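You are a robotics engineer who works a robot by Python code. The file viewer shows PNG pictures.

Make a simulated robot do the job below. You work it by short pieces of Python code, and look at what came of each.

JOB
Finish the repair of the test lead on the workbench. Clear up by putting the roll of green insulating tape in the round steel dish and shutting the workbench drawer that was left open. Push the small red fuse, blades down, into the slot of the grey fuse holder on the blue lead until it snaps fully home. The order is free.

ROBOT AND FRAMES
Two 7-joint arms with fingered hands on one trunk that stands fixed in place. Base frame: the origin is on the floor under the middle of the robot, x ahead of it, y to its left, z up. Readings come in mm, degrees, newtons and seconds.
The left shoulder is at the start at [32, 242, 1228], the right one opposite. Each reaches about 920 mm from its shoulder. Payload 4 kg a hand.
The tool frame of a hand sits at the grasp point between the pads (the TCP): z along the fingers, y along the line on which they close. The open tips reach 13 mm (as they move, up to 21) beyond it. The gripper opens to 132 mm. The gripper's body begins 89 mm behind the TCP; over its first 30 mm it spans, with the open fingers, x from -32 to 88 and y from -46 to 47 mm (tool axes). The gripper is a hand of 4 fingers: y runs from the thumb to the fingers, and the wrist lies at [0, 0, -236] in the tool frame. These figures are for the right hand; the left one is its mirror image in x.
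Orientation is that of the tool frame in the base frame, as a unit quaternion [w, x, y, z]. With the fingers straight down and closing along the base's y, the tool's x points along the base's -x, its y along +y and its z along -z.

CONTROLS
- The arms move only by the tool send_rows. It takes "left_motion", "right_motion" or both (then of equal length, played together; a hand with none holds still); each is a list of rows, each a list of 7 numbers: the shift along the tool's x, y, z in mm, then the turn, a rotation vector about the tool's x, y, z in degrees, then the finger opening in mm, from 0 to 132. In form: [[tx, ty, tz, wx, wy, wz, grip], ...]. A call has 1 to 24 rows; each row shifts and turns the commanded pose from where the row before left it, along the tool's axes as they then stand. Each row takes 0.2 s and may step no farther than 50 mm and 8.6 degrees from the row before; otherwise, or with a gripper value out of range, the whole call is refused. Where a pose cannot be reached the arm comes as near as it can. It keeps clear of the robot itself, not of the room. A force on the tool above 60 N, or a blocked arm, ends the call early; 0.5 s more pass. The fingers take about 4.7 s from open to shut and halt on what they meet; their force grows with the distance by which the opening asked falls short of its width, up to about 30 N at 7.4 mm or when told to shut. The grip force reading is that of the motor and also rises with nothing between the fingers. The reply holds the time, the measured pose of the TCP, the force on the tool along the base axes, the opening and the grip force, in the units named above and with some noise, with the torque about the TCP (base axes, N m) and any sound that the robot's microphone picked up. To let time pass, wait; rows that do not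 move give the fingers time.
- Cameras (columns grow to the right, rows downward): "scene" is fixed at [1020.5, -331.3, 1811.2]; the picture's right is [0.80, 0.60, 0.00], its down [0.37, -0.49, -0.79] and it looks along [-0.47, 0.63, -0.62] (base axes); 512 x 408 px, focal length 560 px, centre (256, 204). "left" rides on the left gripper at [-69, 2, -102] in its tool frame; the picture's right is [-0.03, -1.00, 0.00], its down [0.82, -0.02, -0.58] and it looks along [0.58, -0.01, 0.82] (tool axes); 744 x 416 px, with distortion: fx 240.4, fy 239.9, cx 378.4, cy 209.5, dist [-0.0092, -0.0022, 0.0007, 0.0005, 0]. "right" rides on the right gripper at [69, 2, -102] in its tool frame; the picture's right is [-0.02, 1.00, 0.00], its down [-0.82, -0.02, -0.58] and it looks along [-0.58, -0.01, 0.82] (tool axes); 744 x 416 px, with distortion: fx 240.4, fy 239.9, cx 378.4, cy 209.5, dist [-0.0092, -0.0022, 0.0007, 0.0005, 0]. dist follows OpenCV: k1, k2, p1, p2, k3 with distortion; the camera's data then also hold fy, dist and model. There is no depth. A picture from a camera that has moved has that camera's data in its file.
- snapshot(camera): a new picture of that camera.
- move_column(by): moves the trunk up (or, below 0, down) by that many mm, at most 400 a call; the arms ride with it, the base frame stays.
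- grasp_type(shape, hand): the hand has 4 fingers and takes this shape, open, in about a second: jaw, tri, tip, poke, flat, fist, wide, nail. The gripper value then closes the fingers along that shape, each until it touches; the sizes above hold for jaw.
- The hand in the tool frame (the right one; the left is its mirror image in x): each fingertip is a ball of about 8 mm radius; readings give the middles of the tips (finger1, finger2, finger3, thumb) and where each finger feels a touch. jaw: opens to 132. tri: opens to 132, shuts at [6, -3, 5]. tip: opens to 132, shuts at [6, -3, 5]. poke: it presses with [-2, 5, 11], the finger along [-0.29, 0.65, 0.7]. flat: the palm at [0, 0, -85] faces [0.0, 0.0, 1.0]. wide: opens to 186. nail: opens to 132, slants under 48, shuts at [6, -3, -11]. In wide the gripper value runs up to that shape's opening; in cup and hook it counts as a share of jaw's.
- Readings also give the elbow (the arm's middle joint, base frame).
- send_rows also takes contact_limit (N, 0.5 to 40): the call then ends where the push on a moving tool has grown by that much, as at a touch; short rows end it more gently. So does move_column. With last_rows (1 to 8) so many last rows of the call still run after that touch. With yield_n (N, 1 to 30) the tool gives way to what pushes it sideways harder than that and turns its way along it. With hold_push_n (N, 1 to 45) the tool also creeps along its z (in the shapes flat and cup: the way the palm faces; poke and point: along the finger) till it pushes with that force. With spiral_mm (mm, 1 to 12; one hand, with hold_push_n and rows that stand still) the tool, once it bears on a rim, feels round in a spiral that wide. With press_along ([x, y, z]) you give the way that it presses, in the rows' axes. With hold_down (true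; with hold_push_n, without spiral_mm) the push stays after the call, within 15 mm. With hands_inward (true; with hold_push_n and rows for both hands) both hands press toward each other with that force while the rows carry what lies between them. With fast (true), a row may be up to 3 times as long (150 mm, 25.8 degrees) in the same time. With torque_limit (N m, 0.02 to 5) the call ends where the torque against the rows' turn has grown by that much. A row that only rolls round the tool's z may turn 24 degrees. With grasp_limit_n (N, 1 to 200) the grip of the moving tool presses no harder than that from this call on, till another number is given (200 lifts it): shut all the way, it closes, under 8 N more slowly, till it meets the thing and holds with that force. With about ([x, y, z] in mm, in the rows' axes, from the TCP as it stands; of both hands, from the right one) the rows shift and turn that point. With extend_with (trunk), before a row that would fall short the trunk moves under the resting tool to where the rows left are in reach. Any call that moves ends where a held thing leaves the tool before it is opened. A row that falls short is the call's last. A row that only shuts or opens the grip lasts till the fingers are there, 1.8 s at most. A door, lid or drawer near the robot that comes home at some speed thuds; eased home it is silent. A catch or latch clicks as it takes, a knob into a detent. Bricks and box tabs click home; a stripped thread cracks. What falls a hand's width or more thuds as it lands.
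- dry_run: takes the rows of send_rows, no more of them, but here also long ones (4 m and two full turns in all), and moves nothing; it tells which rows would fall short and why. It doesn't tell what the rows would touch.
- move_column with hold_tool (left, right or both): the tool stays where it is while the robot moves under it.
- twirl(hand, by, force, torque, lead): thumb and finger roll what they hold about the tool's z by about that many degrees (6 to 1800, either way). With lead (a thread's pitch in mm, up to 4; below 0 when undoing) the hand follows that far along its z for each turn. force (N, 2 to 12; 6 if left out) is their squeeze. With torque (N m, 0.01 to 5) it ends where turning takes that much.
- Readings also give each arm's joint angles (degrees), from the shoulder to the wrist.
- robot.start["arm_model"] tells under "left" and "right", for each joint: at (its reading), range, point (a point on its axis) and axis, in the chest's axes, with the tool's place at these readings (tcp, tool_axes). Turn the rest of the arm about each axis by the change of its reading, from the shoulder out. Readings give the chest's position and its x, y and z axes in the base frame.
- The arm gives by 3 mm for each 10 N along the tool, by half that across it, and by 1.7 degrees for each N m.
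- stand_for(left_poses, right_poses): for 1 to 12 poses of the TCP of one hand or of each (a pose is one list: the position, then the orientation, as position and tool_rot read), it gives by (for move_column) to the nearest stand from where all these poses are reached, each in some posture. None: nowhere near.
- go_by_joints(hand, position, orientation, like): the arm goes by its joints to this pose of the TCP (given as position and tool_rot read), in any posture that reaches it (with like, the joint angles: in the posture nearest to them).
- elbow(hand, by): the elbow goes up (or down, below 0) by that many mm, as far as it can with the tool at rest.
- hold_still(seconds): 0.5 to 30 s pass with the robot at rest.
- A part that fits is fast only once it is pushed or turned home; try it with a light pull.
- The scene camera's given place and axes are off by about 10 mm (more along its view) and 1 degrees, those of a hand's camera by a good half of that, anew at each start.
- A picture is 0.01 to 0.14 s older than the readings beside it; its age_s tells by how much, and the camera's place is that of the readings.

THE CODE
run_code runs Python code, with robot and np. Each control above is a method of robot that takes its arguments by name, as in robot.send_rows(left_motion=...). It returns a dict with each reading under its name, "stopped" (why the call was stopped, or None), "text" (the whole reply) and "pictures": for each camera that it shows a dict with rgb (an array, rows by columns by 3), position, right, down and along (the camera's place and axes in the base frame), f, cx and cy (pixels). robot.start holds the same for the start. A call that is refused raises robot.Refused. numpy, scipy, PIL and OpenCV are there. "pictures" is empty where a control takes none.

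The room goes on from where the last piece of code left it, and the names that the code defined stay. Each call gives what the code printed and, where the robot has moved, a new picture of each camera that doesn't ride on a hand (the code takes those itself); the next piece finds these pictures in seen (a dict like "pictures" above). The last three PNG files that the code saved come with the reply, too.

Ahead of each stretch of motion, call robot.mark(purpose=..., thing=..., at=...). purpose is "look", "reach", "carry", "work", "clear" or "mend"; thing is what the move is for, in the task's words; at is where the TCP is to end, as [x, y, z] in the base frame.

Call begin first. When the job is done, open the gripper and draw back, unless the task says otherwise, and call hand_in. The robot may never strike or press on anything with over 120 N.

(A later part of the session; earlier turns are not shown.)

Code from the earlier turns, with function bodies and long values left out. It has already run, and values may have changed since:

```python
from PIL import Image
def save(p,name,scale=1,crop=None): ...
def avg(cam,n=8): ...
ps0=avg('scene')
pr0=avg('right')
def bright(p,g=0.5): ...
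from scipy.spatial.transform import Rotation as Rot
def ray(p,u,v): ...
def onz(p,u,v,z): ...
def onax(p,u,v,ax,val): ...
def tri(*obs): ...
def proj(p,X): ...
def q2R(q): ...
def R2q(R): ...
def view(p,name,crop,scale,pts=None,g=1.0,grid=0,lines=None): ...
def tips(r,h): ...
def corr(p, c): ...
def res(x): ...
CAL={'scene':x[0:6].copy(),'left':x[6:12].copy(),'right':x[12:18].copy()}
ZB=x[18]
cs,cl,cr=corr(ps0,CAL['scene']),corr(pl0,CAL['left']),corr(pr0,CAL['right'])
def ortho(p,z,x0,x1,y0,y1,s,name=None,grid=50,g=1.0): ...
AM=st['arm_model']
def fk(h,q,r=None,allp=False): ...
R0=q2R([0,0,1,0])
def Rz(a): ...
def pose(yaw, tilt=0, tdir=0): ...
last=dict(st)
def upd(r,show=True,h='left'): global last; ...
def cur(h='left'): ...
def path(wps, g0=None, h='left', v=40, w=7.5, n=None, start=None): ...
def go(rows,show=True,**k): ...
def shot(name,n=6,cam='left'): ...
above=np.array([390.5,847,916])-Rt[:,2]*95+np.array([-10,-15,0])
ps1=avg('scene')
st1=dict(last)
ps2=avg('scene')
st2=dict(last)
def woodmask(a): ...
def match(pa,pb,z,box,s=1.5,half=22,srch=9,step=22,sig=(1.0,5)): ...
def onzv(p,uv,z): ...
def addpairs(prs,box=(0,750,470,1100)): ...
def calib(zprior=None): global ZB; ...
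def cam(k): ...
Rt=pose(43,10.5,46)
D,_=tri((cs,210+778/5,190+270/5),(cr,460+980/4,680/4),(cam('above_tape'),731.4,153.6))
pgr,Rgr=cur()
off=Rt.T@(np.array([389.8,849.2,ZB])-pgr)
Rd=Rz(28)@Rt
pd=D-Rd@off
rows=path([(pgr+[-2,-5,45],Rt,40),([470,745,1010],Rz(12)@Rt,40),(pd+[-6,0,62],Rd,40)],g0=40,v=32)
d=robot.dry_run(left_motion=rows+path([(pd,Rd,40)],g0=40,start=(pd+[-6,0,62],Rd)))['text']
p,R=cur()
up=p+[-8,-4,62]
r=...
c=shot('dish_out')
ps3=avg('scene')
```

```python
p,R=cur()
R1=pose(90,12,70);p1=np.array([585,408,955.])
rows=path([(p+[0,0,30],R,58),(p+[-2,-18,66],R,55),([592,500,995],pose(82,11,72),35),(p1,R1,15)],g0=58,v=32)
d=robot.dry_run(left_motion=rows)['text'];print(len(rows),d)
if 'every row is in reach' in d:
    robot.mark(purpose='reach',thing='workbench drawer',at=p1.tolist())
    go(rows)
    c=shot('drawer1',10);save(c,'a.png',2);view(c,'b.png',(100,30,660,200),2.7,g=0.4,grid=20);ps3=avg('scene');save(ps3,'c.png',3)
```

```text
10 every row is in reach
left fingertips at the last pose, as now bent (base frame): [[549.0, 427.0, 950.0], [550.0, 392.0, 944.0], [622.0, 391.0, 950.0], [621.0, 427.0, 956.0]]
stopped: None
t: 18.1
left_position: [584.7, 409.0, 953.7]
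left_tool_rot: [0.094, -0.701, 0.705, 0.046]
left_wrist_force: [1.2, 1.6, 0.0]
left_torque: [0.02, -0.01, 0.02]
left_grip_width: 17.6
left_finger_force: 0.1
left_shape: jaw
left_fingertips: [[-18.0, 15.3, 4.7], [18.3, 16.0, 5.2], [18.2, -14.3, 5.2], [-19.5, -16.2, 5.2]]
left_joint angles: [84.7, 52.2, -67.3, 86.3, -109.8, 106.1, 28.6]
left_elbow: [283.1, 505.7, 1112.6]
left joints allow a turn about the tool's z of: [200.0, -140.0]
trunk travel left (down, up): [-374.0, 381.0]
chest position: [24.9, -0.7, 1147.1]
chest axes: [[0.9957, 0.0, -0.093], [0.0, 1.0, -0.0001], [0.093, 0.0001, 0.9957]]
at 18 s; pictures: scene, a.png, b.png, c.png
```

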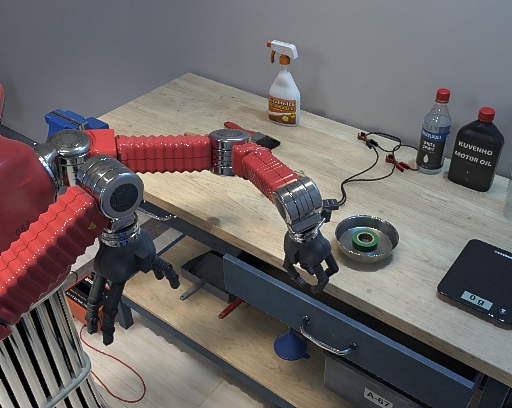

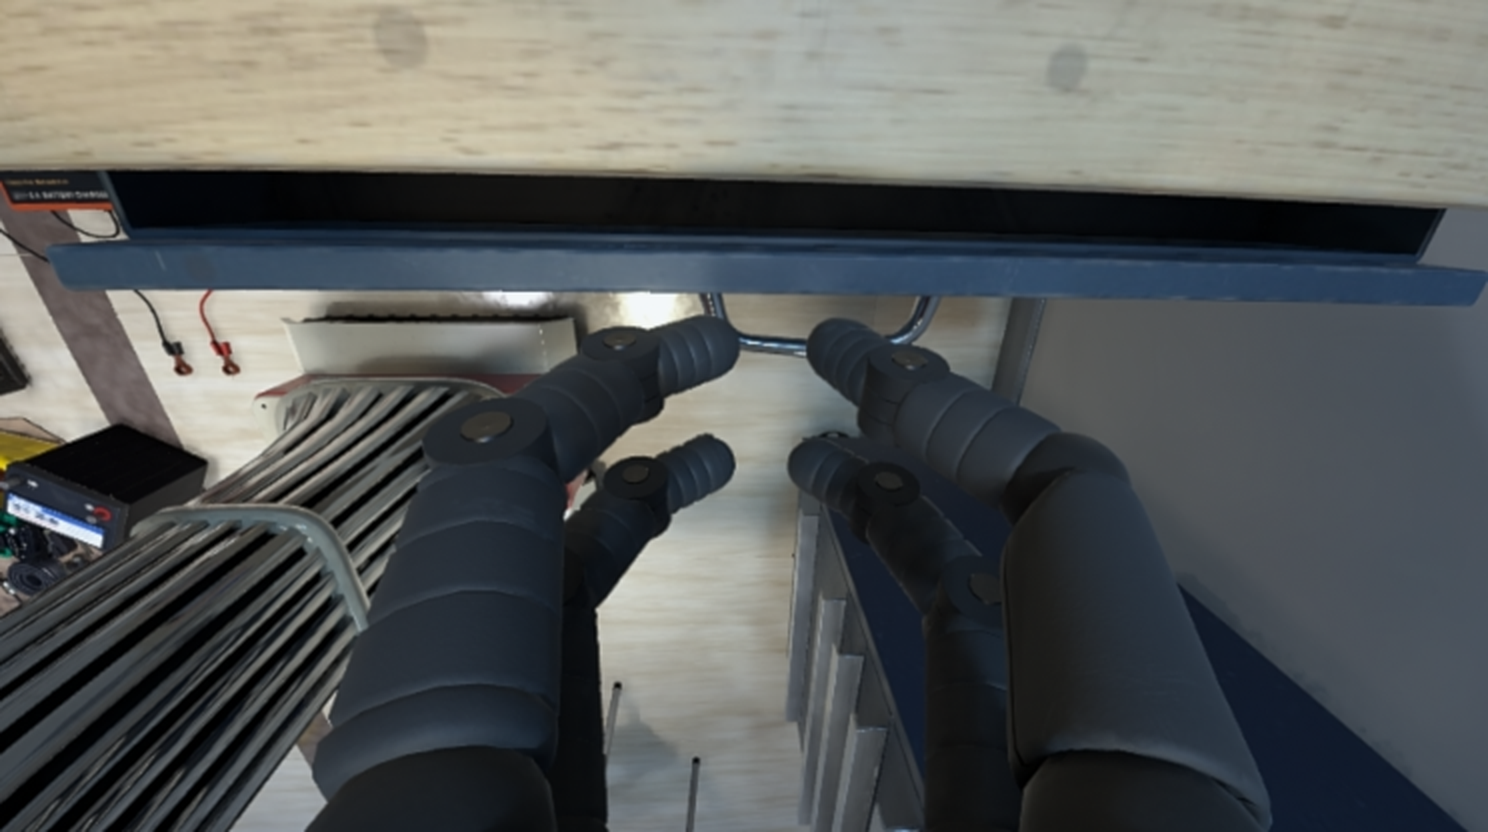

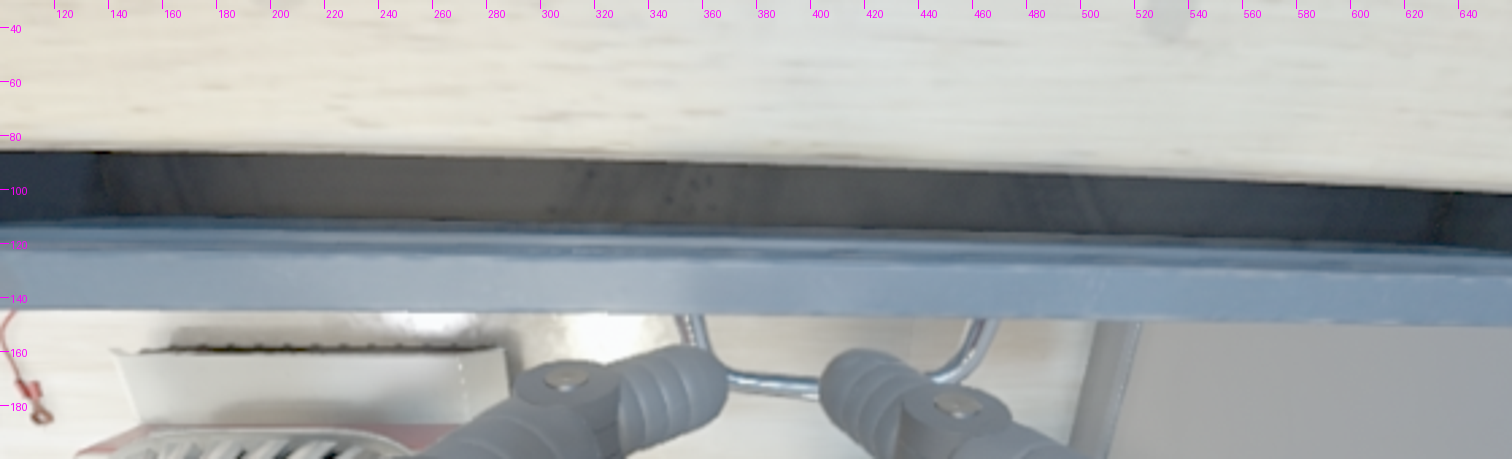

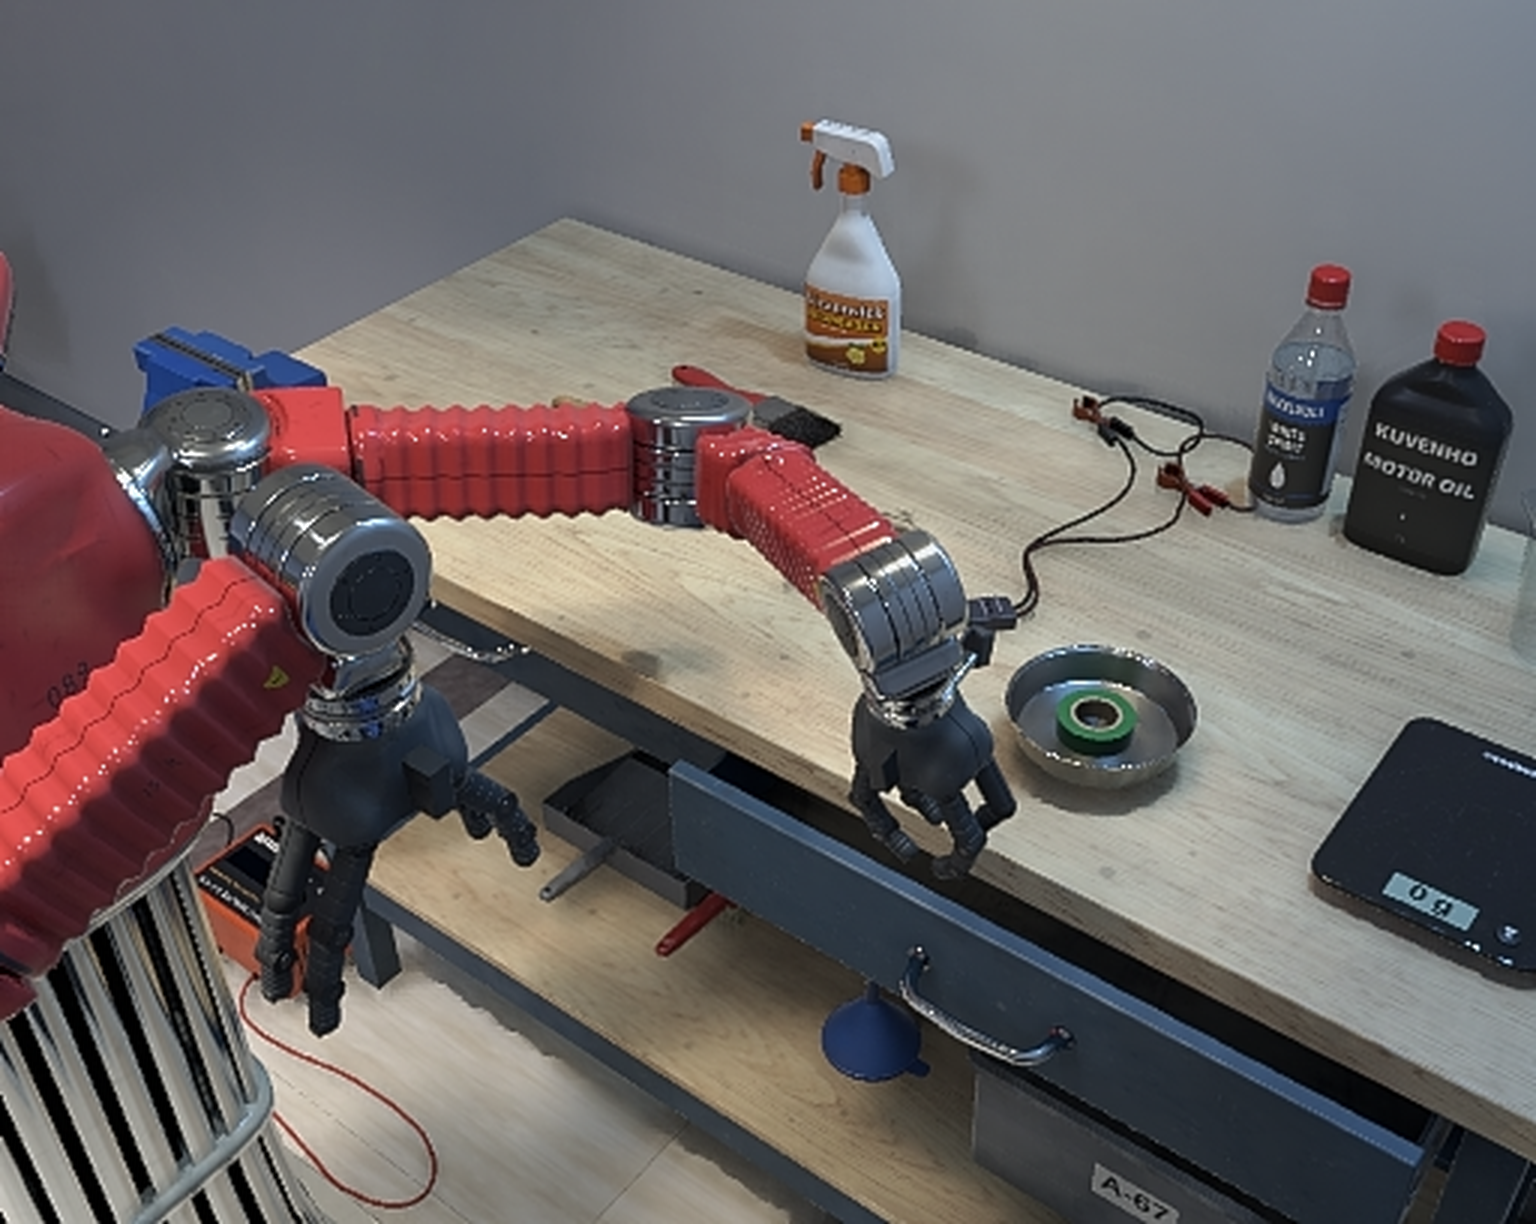

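```python
ps3=avg('scene',16)
ims=[Image.fromarray((255*(np.asarray(p['rgb'])/255)**0.7).astype('uint8')).crop((315,120,435,215)).resize((720,570),Image.BICUBIC) for p in (ps0,ps1,ps2,ps3)]
W=Image.new('RGB',(1440,1140))
for i,m in enumerate(ims): W.paste(m,(720*(i%2),570*(i//2)))
W.save('a.png')
view(cam('above_dish'),'b.png',(0,30,220,250),6,g=0.6,grid=20)
view(cam('in_dish'),'c.png',(0,50,130,190),9,g=0.6,grid=20)
```

```text
at 18 s; pictures: a.png, b.png, c.png
```

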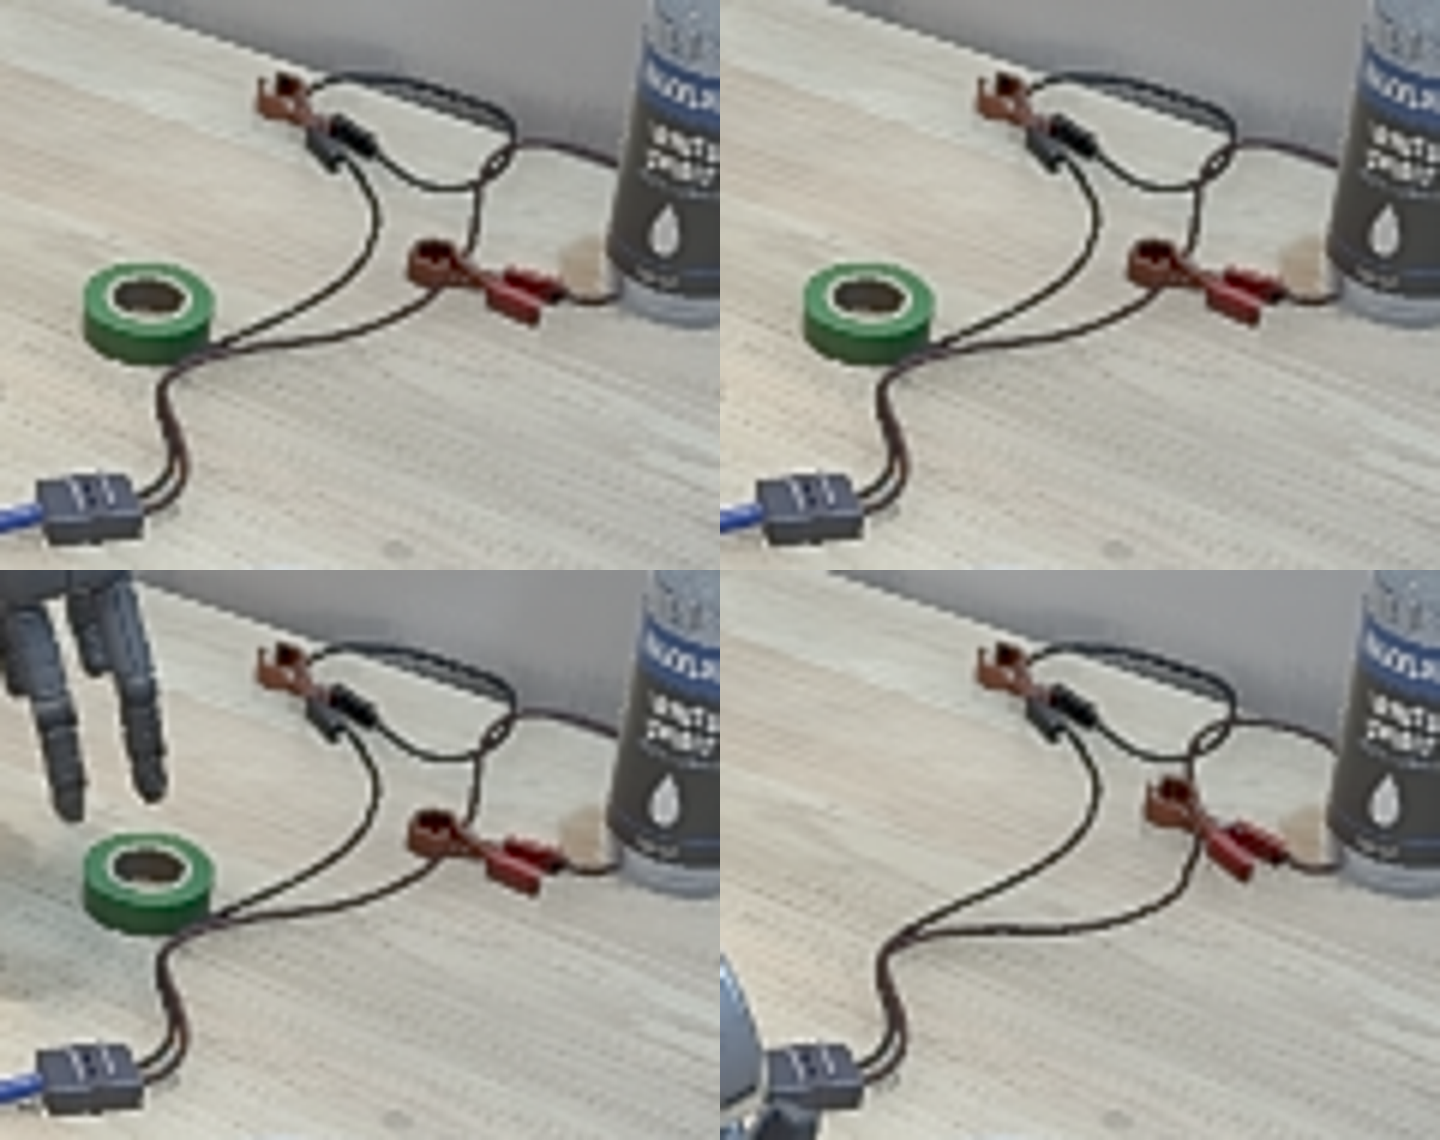

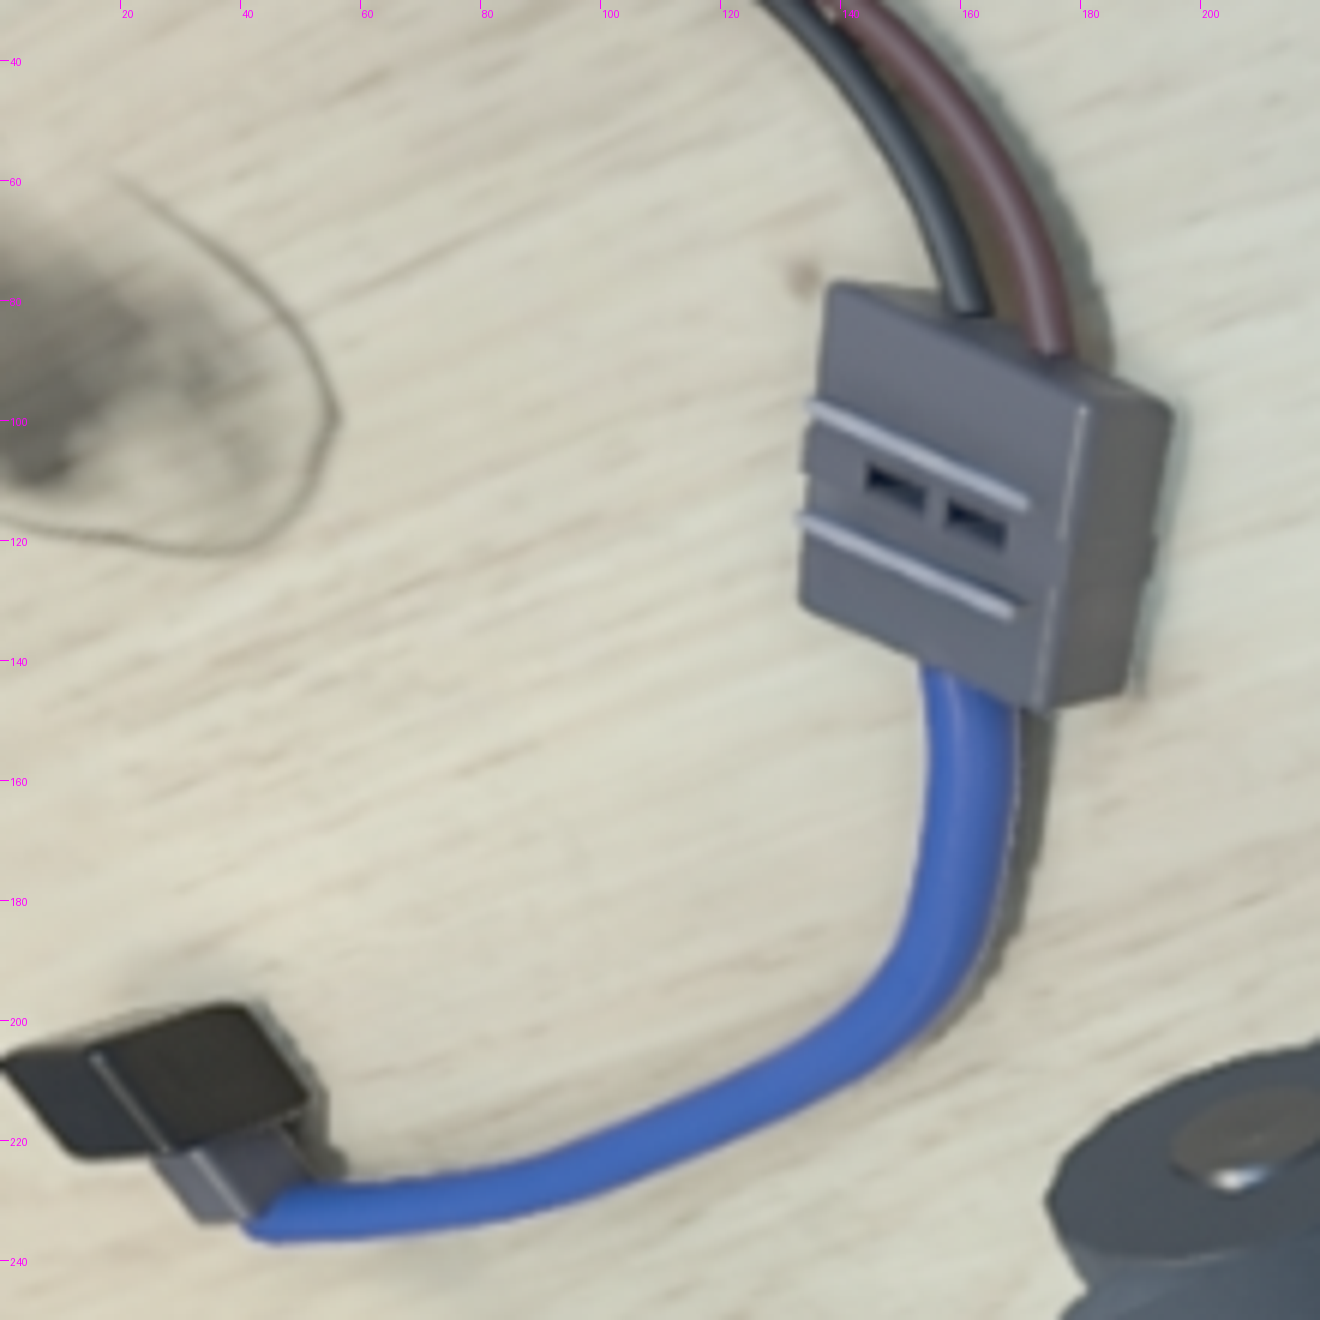

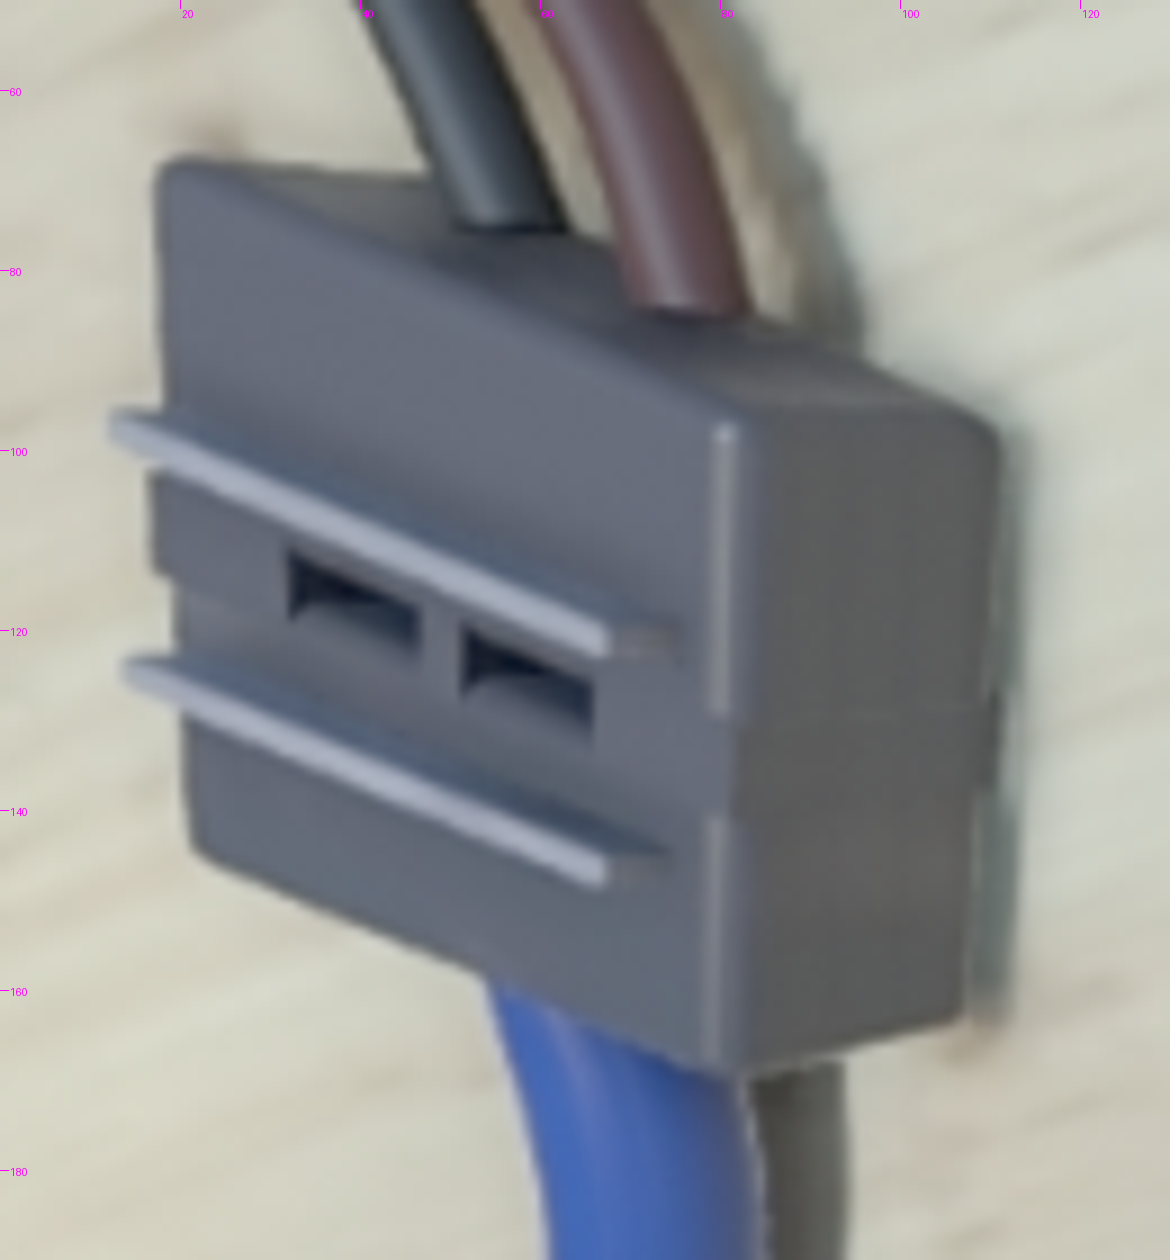

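```python
pr3=avg('right',30);pl3=avg('left',20)
def cropim(p,box,s,g=0.8): return Image.fromarray((255*(np.clip(np.asarray(p['rgb']),0,255)/255)**g).astype('uint8')).crop(box).resize((int((box[2]-box[0])*s),int((box[3]-box[1])*s)),Image.BICUBIC)
W=Image.new('RGB',(1500,500))
W.paste(cropim(pr3,(273,120,298,145),20),(0,0));W.paste(cropim(pr0,(278,115,303,140),20),(500,0));W.paste(cropim(pl3,(385,264,410,289),20),(1000,0));W.save('a.png')
cr3=corr(pr3,CAL['right'])
print(onz(cr3,286,132,3),onz(cr,290.5,127.5,3),onz(cam('drawer1'),397,276.5,3))
print(tri((cr3,286,132),(cam('drawer1'),397,276.5)))
view(pl3,'b.png',(0,130,744,416),2,g=0.6)
A=ortho(cs,ZB+8,380,620,880,1100,3);B=ortho(corr(ps3,CAL['scene']),ZB+8,380,620,880,1100,3)
Image.fromarray(np.hstack([A,B]).astype('uint8')).save('c.png')
```

```text
[ 772.1 -443.9    3. ] [ 774.3 -442.6    3. ] [ 773.  -428.8    3. ]
(array([ 780.2, -455.8,  -28.4]), [1.4, 1.4])
at 18 s; pictures: a.png, b.png, c.png
```

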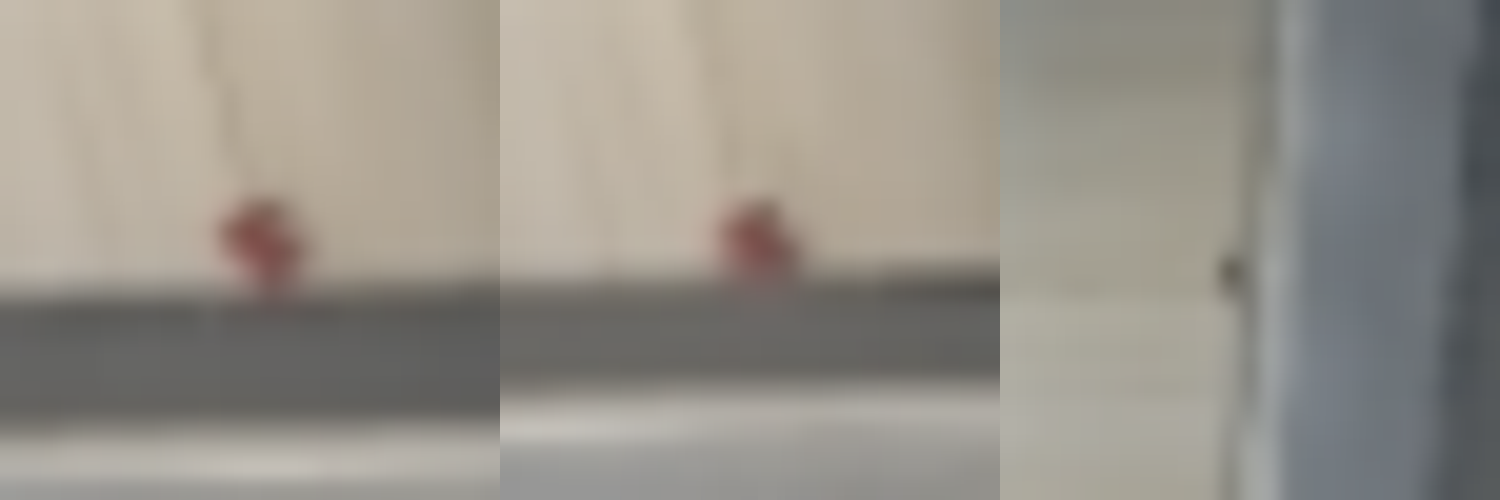

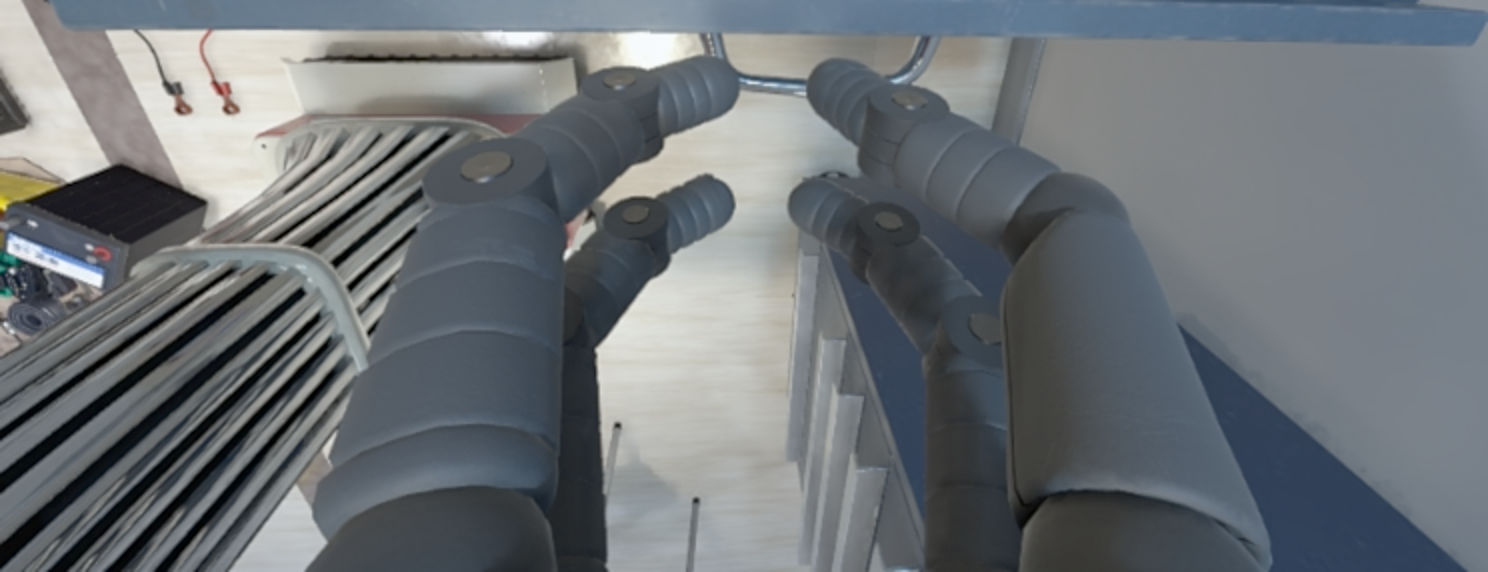

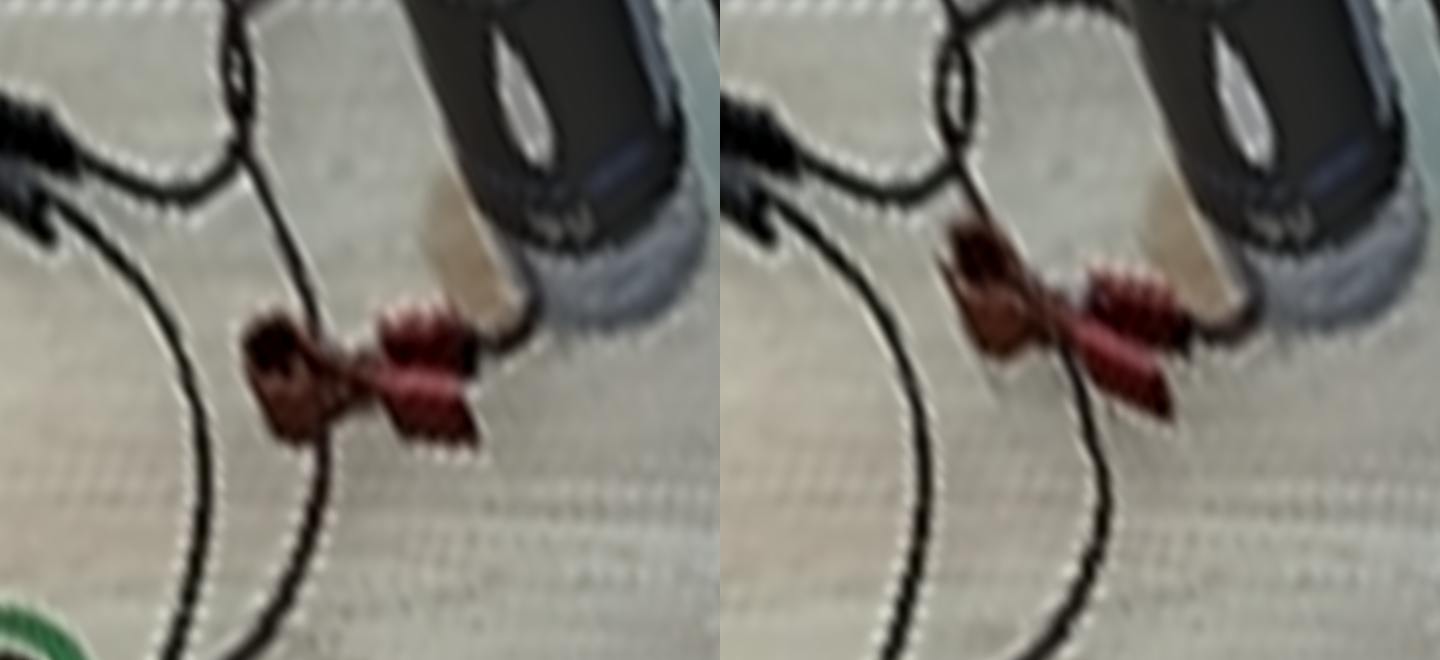

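```python
F=[773,-443,12]
for tilt in (0,20,35,45,55,70):
    print(tilt,[robot.stand_for(right_poses=[F+R2q(pose(y,tilt,-16))])['text'] for y in (-16,74,164,-106)])
for x_ in (300,400,500,600,700):
    for z_ in (12,100,200):
        y_=-242-(x_-100)*0.3;t_=np.degrees(np.arctan2(np.hypot(x_-100,y_+242),773-z_))
        print(x_,z_,round(t_),[robot.stand_for(right_poses=[[x_,y_,z_]+R2q(pose(y,t_,-16))])['text'] for y in (-16,74)])
```

```text
0 ['by: None', 'by: None', 'by: None', 'by: None']
20 ['by: None', 'by: None', 'by: None', 'by: None']
35 ['by: None', 'by: None', 'by: None', 'by: None']
45 ['by: None', 'by: None', 'by: None', 'by: None']
55 ['by: None', 'by: None', 'by: None', 'by: None']
70 ['by: None', 'by: None', 'by: None', 'by: None']
300 12 15 ['by: None', 'by: -300.0']
300 100 17 ['by: None', 'by: -300.0']
300 200 20 ['by: None', 'by: -200.0']
400 12 22 ['by: -300.0', 'by: -300.0']
400 100 25 ['by: -300.0', 'by: -300.0']
400 200 29 ['by: -300.0', 'by: -300.0']
500 12 29 ['by: None', 'by: None']
500 100 32 ['by: -300.0', 'by: -300.0']
500 200 36 ['by: -300.0', 'by: -300.0']
600 12 34 ['by: None', 'by: None']
600 100 38 ['by: None', 'by: None']
600 200 42 ['by: -300.0', 'by: -300.0']
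700 12 39 ['by: None', 'by: None']
700 100 43 ['by: None', 'by: None']
700 200 48 ['by: -300.0', 'by: -300.0']
at 18 s; pictures: scene
```

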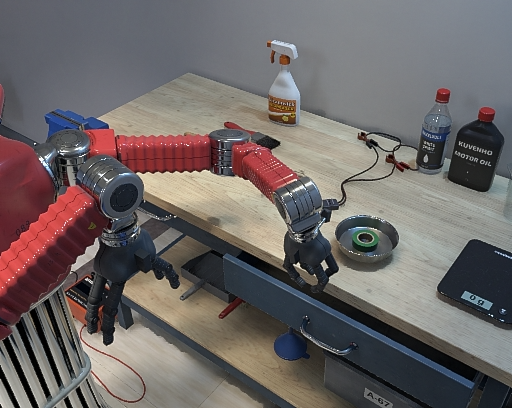

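```python
def one(h,p,R,g=30,start=None):
    p0,Rs=start or cur(h)
    return [[*(Rs.T@(np.array(p,float)-p0)),*np.degrees(Rot.from_matrix(Rs.T@R).as_rotvec()),g]]
for P_ in ([773,-443,12],[700,-422,12],[650,-407,12],[600,-392,12],[550,-377,12],[500,-362,12]):
    t_=np.degrees(np.arctan2(np.hypot(P_[0]-130,P_[1]+242),760))
    print(P_,robot.dry_run(right_motion=one('right',P_,pose(-16,t_,-16)))['text'])
```

```text
[773, -443, 12] right hand would fall short: row 1 (row 1: the arm is stretched; short by 516.0 mm and 18.0 degrees; no clear posture reaches the last pose from here; with extend_with the robot looks for a place from which the rows are in reach)
right fingertips at the last pose, as now bent (base frame): [[785.0, -369.0, -2.0], [810.0, -377.0, 22.0], [770.0, -519.0, 22.0], [744.0, -512.0, -2.0]]
[700, -422, 12] right hand would fall short: row 1 (row 1: the arm is stretched; short by 467.0 mm and 16.0 degrees; no clear posture reaches the last pose from here; with extend_with the robot looks for a place from which the rows are in reach)
right fingertips at the last pose, as now bent (base frame): [[711.0, -348.0, -1.0], [738.0, -356.0, 21.0], [697.0, -498.0, 21.0], [670.0, -490.0, -1.0]]
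[650, -407, 12] right hand would fall short: row 1 (row 1: the arm is stretched; short by 437.0 mm and 15.0 degrees; no clear posture reaches the last pose from here; with extend_with the robot looks for a place from which the rows are in reach)
right fingertips at the last pose, as now bent (base frame): [[660.0, -333.0, -1.0], [688.0, -341.0, 20.0], [647.0, -483.0, 20.0], [619.0, -475.0, -1.0]]
[600, -392, 12] right hand would fall short: row 1 (row 1: the arm is stretched; short by 409.0 mm and 13.0 degrees; the last pose is in reach with the trunk moved by -350.0 mm; with extend_with the robot looks for a place from which the rows are in reach)
right fingertips at the last pose, as now bent (base frame): [[609.0, -318.0, 0.0], [638.0, -326.0, 19.0], [598.0, -468.0, 19.0], [569.0, -460.0, 0.0]]
[550, -377, 12] right hand would fall short: row 1 (row 1: the arm is stretched; short by 381.0 mm and 11.0 degrees; the last pose is in reach with the trunk moved by -350.0 mm; with extend_with the robot looks for a place from which the rows are in reach)
right fingertips at the last pose, as now bent (base frame): [[559.0, -303.0, 0.0], [589.0, -311.0, 18.0], [548.0, -454.0, 18.0], [518.0, -445.0, 0.0]]
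[500, -362, 12] right hand would fall short: row 1 (row 1: the arm is stretched; short by 357.0 mm and 9.0 degrees; the last pose is in reach with the trunk moved by -350.0 mm; with extend_with the robot looks for a place from which the rows are in reach)
right fingertips at the last pose, as now bent (base frame): [[508.0, -288.0, 1.0], [539.0, -296.0, 17.0], [498.0, -439.0, 17.0], [467.0, -430.0, 1.0]]
at 18 s; pictures: scene
```

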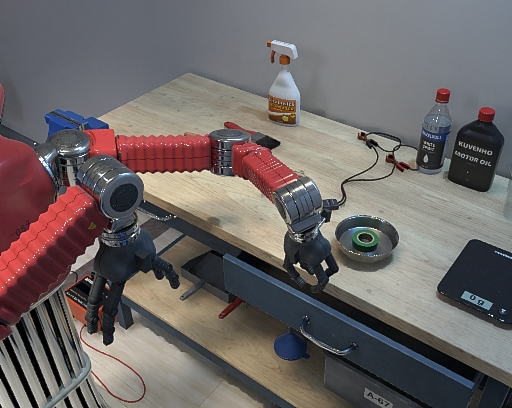

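```python
d1=cam('drawer1')
print('front corner',tri((cs,210+68/5,190+333/5),(cam('start'),765/2,204/2),(cam('low'),767/2,229/2),(d1,64/2,289/2)))
print('front corner R',tri((cs,210+1312/5,190+993/5),(d1,1476/2,305/2)))
print('bar',onz(d1,385,172,797),onz(cs,210+560/5,190+775/5,797))
print('feet',onz(cs,210+481/5,190+645/5,797),onz(cs,210+718/5,190+778/5,797),'left drawer foot',onz(cs,175,216.3,797),'bar',onz(cs,153,215.5,797))
print('bottom',onax(cs,210+74/5,190+497/5,1,425))
print('left drawer bottom edge',[onz(cs,u,v,736) for u,v in ((171,227),(189,235.5))])
view(ps3,'a.png',(135,190,275,300),9,g=0.6,grid=10)
def jac(h,q,r):
    p,R=fk(h,q,r);J=np.zeros((6,7))
    for i in range(7):
        d=np.array(q,float);d[i]+=0.01;p2,R2=fk(h,d,r)
        J[:3,i]=(p2-p)/1000/np.radians(.01);J[3:,i]=Rot.from_matrix(R2@R.T).as_rotvec()/np.radians(.01)
    return p,R,J
def sim(h,rows,r=None,q=None,verbose=True):
    r=r or last;q=np.array(r[h+'_joint angles'] if q is None else q,float);p,R=fk(h,q,r);rg=np.array(AM[h]['range']);out=[]
    for row in rows:
        for k in range(3):
            pt=p+R@np.array(row[:3])*(k+1)/3;Rt_=R@Rot.from_rotvec(np.radians(row[3:6])*(k+1)/3).as_matrix()
            for it in range(3):
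                a,B,J=jac(h,q,r);e=np.concatenate([(pt-a)/1000,Rot.from_matrix(Rt_@B.T).as_rotvec()])
                dq=np.degrees(J.T@np.linalg.solve(J@J.T+1e-5*np.eye(6),e))
                lim=((q+dq>rg[:,1])|(q+dq<rg[:,0]))
                if lim.any():
                    J=J*(~lim);dq=np.degrees(J.T@np.linalg.solve(J@J.T+1e-4*np.eye(6),e))
                q=np.clip(q+dq,rg[:,0],rg[:,1])
        p,R=pt,Rt_;a,B,Ps=fk(h,q,r,True);out.append((q.copy(),Ps[3],np.linalg.norm(a-p)))
        if verbose: print(q.round(),'elbow',Ps[3].round(),'err',round(out[-1][2],1))
    return out
o=sim('left',path([([345,660,1062],pose(30,9,48),105),(above,pose(45,12.5,48),88)],start=(np.array(st1['left_position']),R0)),r=st1,verbose=False);print(o[-1],st2['left_joint angles'],st2['left_elbow'])
```

```text
front corner (array([312.2, 425. , 857.8]), [2.1, 1.3, 1.1, 1.7])
front corner R (array([942.9, 426.6, 858.8]), [0.9, 0.9])
bar [601.8 386.1 797. ] [631.1 385.8 797. ]
feet [561.3 427.7 797. ] [688.2 426.6 797. ] left drawer foot [ 43.1 523.1 797. ] bar [-11.1 487.6 797. ]
bottom [311.2 425.  742.8]
left drawer bottom edge [array([ 10.9, 530.3, 736. ]), array([ 81.3, 533.8, 736. ])]
(array([  44.8,   90.2,  -22.2,   61.6, -102.3,   93.5,  -75.3]), array([  70.5,  596.1, 1158.6]), np.float64(4.364518522769298e-06)) [34.8, 89.8, -11.4, 61.4, -102.9, 93.9, -75.6] [75.6, 594.3, 1158.4]
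at 18 s; pictures: a.png
```

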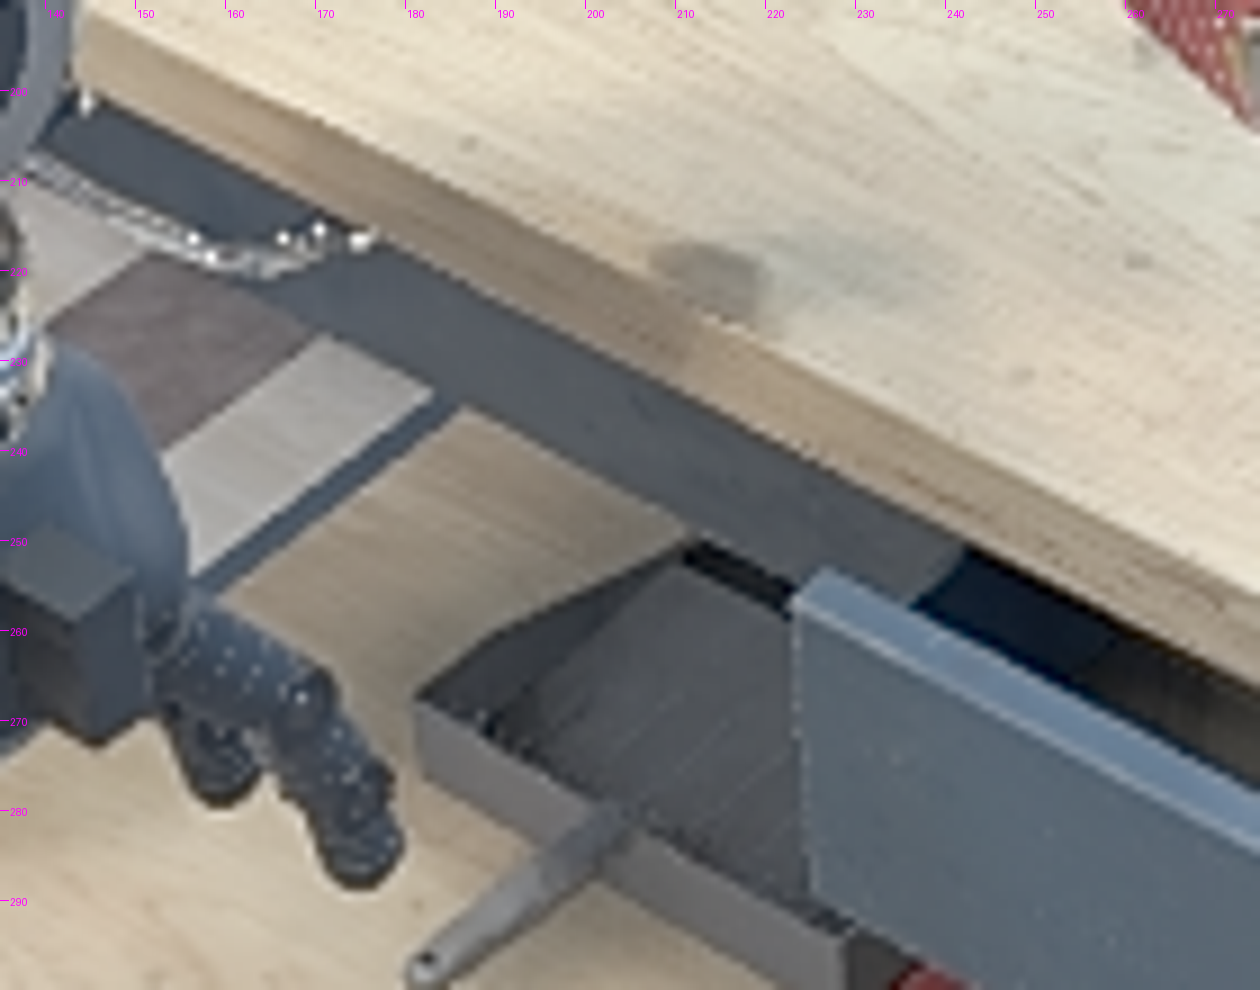

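```python
Rp=pose(88,58,88)
tipoff=np.array([-18.5,0,5])
ppre=np.array([612,386-13-18,797.])-Rp@tipoff
pend=ppre+[0,18+98,0]
rows=path([([596,348,885],pose(89,34,84),4),(ppre,Rp,0)],v=35)
push=path([(pend,Rp,0)],g0=0,start=(ppre,Rp),v=30)
o=sim('left',rows+push)
d=robot.dry_run(left_motion=rows+push)['text'];print(len(rows),d)
if 'every row is in reach' in d and min(np.hypot(max(468-e[1],0),e[2]-900) for _,e,_ in o)>100:
    robot.mark(purpose='reach',thing='workbench drawer',at=ppre.tolist())
    go(rows)
    c=shot('drawer2',10);view(c,'a.png',(0,0,744,416),2,g=0.55)
```

```text
[  85.   51.  -69.   87. -112.  107.   31.] elbow [ 289.  497. 1112.] err 0.0
[  84.   47.  -72.   88. -116.  109.   34.] elbow [ 304.  480. 1106.] err 0.0
[  84.   42.  -76.   88. -122.  111.   38.] elbow [ 323.  455. 1096.] err 0.0
[  82.   37.  -81.   85. -128.  112.   41.] elbow [ 338.  431. 1084.] err 0.0
[  81.   32.  -86.   80. -133.  113.   42.] elbow [ 350.  405. 1071.] err 0.0
[  79.   27.  -91.   73. -138.  113.   43.] elbow [ 360.  374. 1053.] err 0.0
[  77.   22.  -95.   66. -141.  112.   43.] elbow [ 365.  348. 1037.] err 0.0
[  76.   20.  -96.   62. -142.  111.   42.] elbow [ 366.  333. 1029.] err 0.0
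[  76.   22.  -97.   63. -143.  110.   42.] elbow [ 364.  343. 1030.] err 0.0
[  76.   25.  -97.   64. -143.  109.   41.] elbow [ 358.  363. 1034.] err 0.0
[  76.   28.  -97.   65. -143.  107.   40.] elbow [ 352.  381. 1037.] err 0.0
[  76.   31.  -98.   65. -144.  104.   38.] elbow [ 345.  397. 1040.] err 0.0
[  77.   32.  -98.   65. -144.  103.   38.] elbow [ 342.  404. 1041.] err 0.0
8 every row is in reach
left fingertips at the last pose, as now bent (base frame): [[598.0, 470.0, 797.0], [596.0, 451.0, 767.0], [626.0, 450.0, 767.0], [629.0, 470.0, 798.0]]
stopped: None
t: 20.2
left_position: [610.8, 341.5, 784.2]
left_tool_rot: [0.348, -0.611, 0.626, 0.338]
left_wrist_force: [-0.2, 0.0, 0.2]
left_torque: [0.03, 0.01, 0.01]
left_grip_width: 0.0
left_finger_force: 2.9
left_shape: jaw
left_fingertips: [[-17.7, 5.4, 4.0], [18.3, 5.4, 5.2], [17.8, -6.1, 4.7], [-18.5, -5.0, 3.9]]
left_joint angles: [83.8, 17.7, -113.0, 61.4, -126.7, 105.1, 48.8]
left_elbow: [380.8, 324.7, 1067.7]
left joints allow a turn about the tool's z of: [220.0, -130.0]
trunk travel left (down, up): [-374.0, 381.0]
chest position: [25.1, -0.7, 1147.0]
chest axes: [[0.9956, 0.0, -0.0932], [0.0, 1.0, -0.0001], [0.0932, 0.0, 0.9956]]
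at 20 s; pictures: scene, a.png
```

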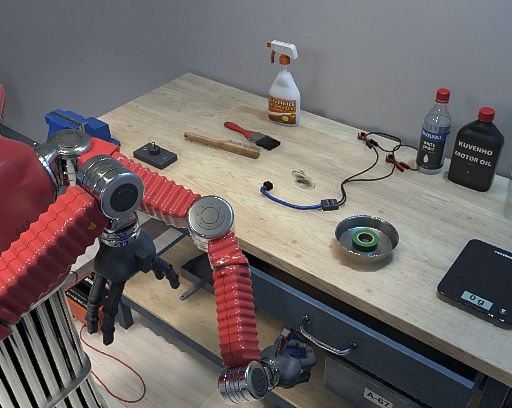

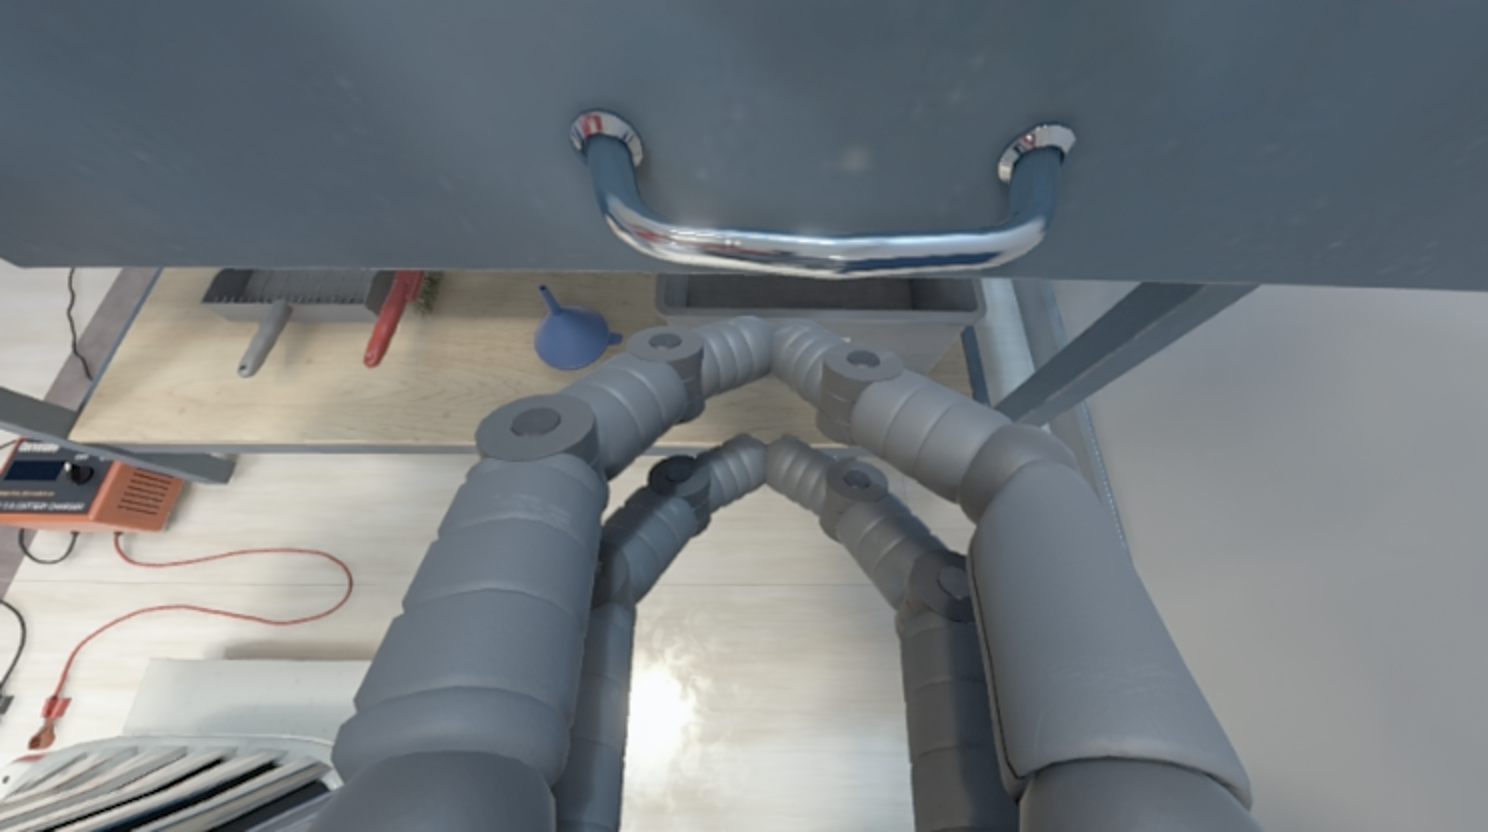

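```python
d2=cam('drawer2')
B,e=tri((d1,405,173.5),(d2,385,125.5));print(B,e,onax(d2,303,70,1,425),onax(d2,519,78,1,425))
p,R=cur();dz=B[2]-797
pend=ppre+[0,18+98+14,dz]
robot.mark(purpose='work',thing='workbench drawer',at=(ppre+[0,116,dz]).tolist())
r=go(path([(ppre+[0,14,dz],Rp,0),(pend,Rp,0)],g0=0,v=7),contact_limit=22)
c=shot('drawer3',6);view(c,'a.png',(0,0,744,416),2,g=0.55)
```

```text
[619.7 384.2 797.2] [5.2, 5.2] [567. 425. 796.] [698.  425.  793.7]
stopped: stopped in row 19 (left hand): the force on the tool changed by as much as was asked; the commanded pose now lies on the row's line, as far along as the tool got
t: 26.3
left_position: [614.4, 456.5, 784.6]
left_tool_rot: [0.348, -0.604, 0.635, 0.333]
left_wrist_force: [0.7, -3.5, -0.2]
left_torque: [0.0, 0.02, -0.02]
left_grip_width: 0.0
left_finger_force: 12.2
left_shape: jaw
left_fingertips: [[-17.7, 5.4, 4.0], [18.3, 5.4, 5.2], [17.7, -4.9, 3.9], [-18.5, -5.0, 3.9]]
left_joint angles: [85.5, 30.0, -115.4, 65.1, -130.4, 96.6, 43.4]
left_elbow: [359.6, 396.3, 1078.4]
left joints allow a turn about the tool's z of: [220.0, -140.0]
trunk travel left (down, up): [-374.0, 382.0]
chest position: [25.3, -1.1, 1146.9]
chest axes: [[0.9956, 0.0, -0.0934], [0.0, 1.0, 0.0003], [0.0934, -0.0003, 0.9956]]
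heard: click
stopped in row 19 (left hand): the force on the tool changed by as much as was asked; the commanded pose now lies on the row's line, as far along as the tool got
at 26 s; pictures: scene, a.png
```

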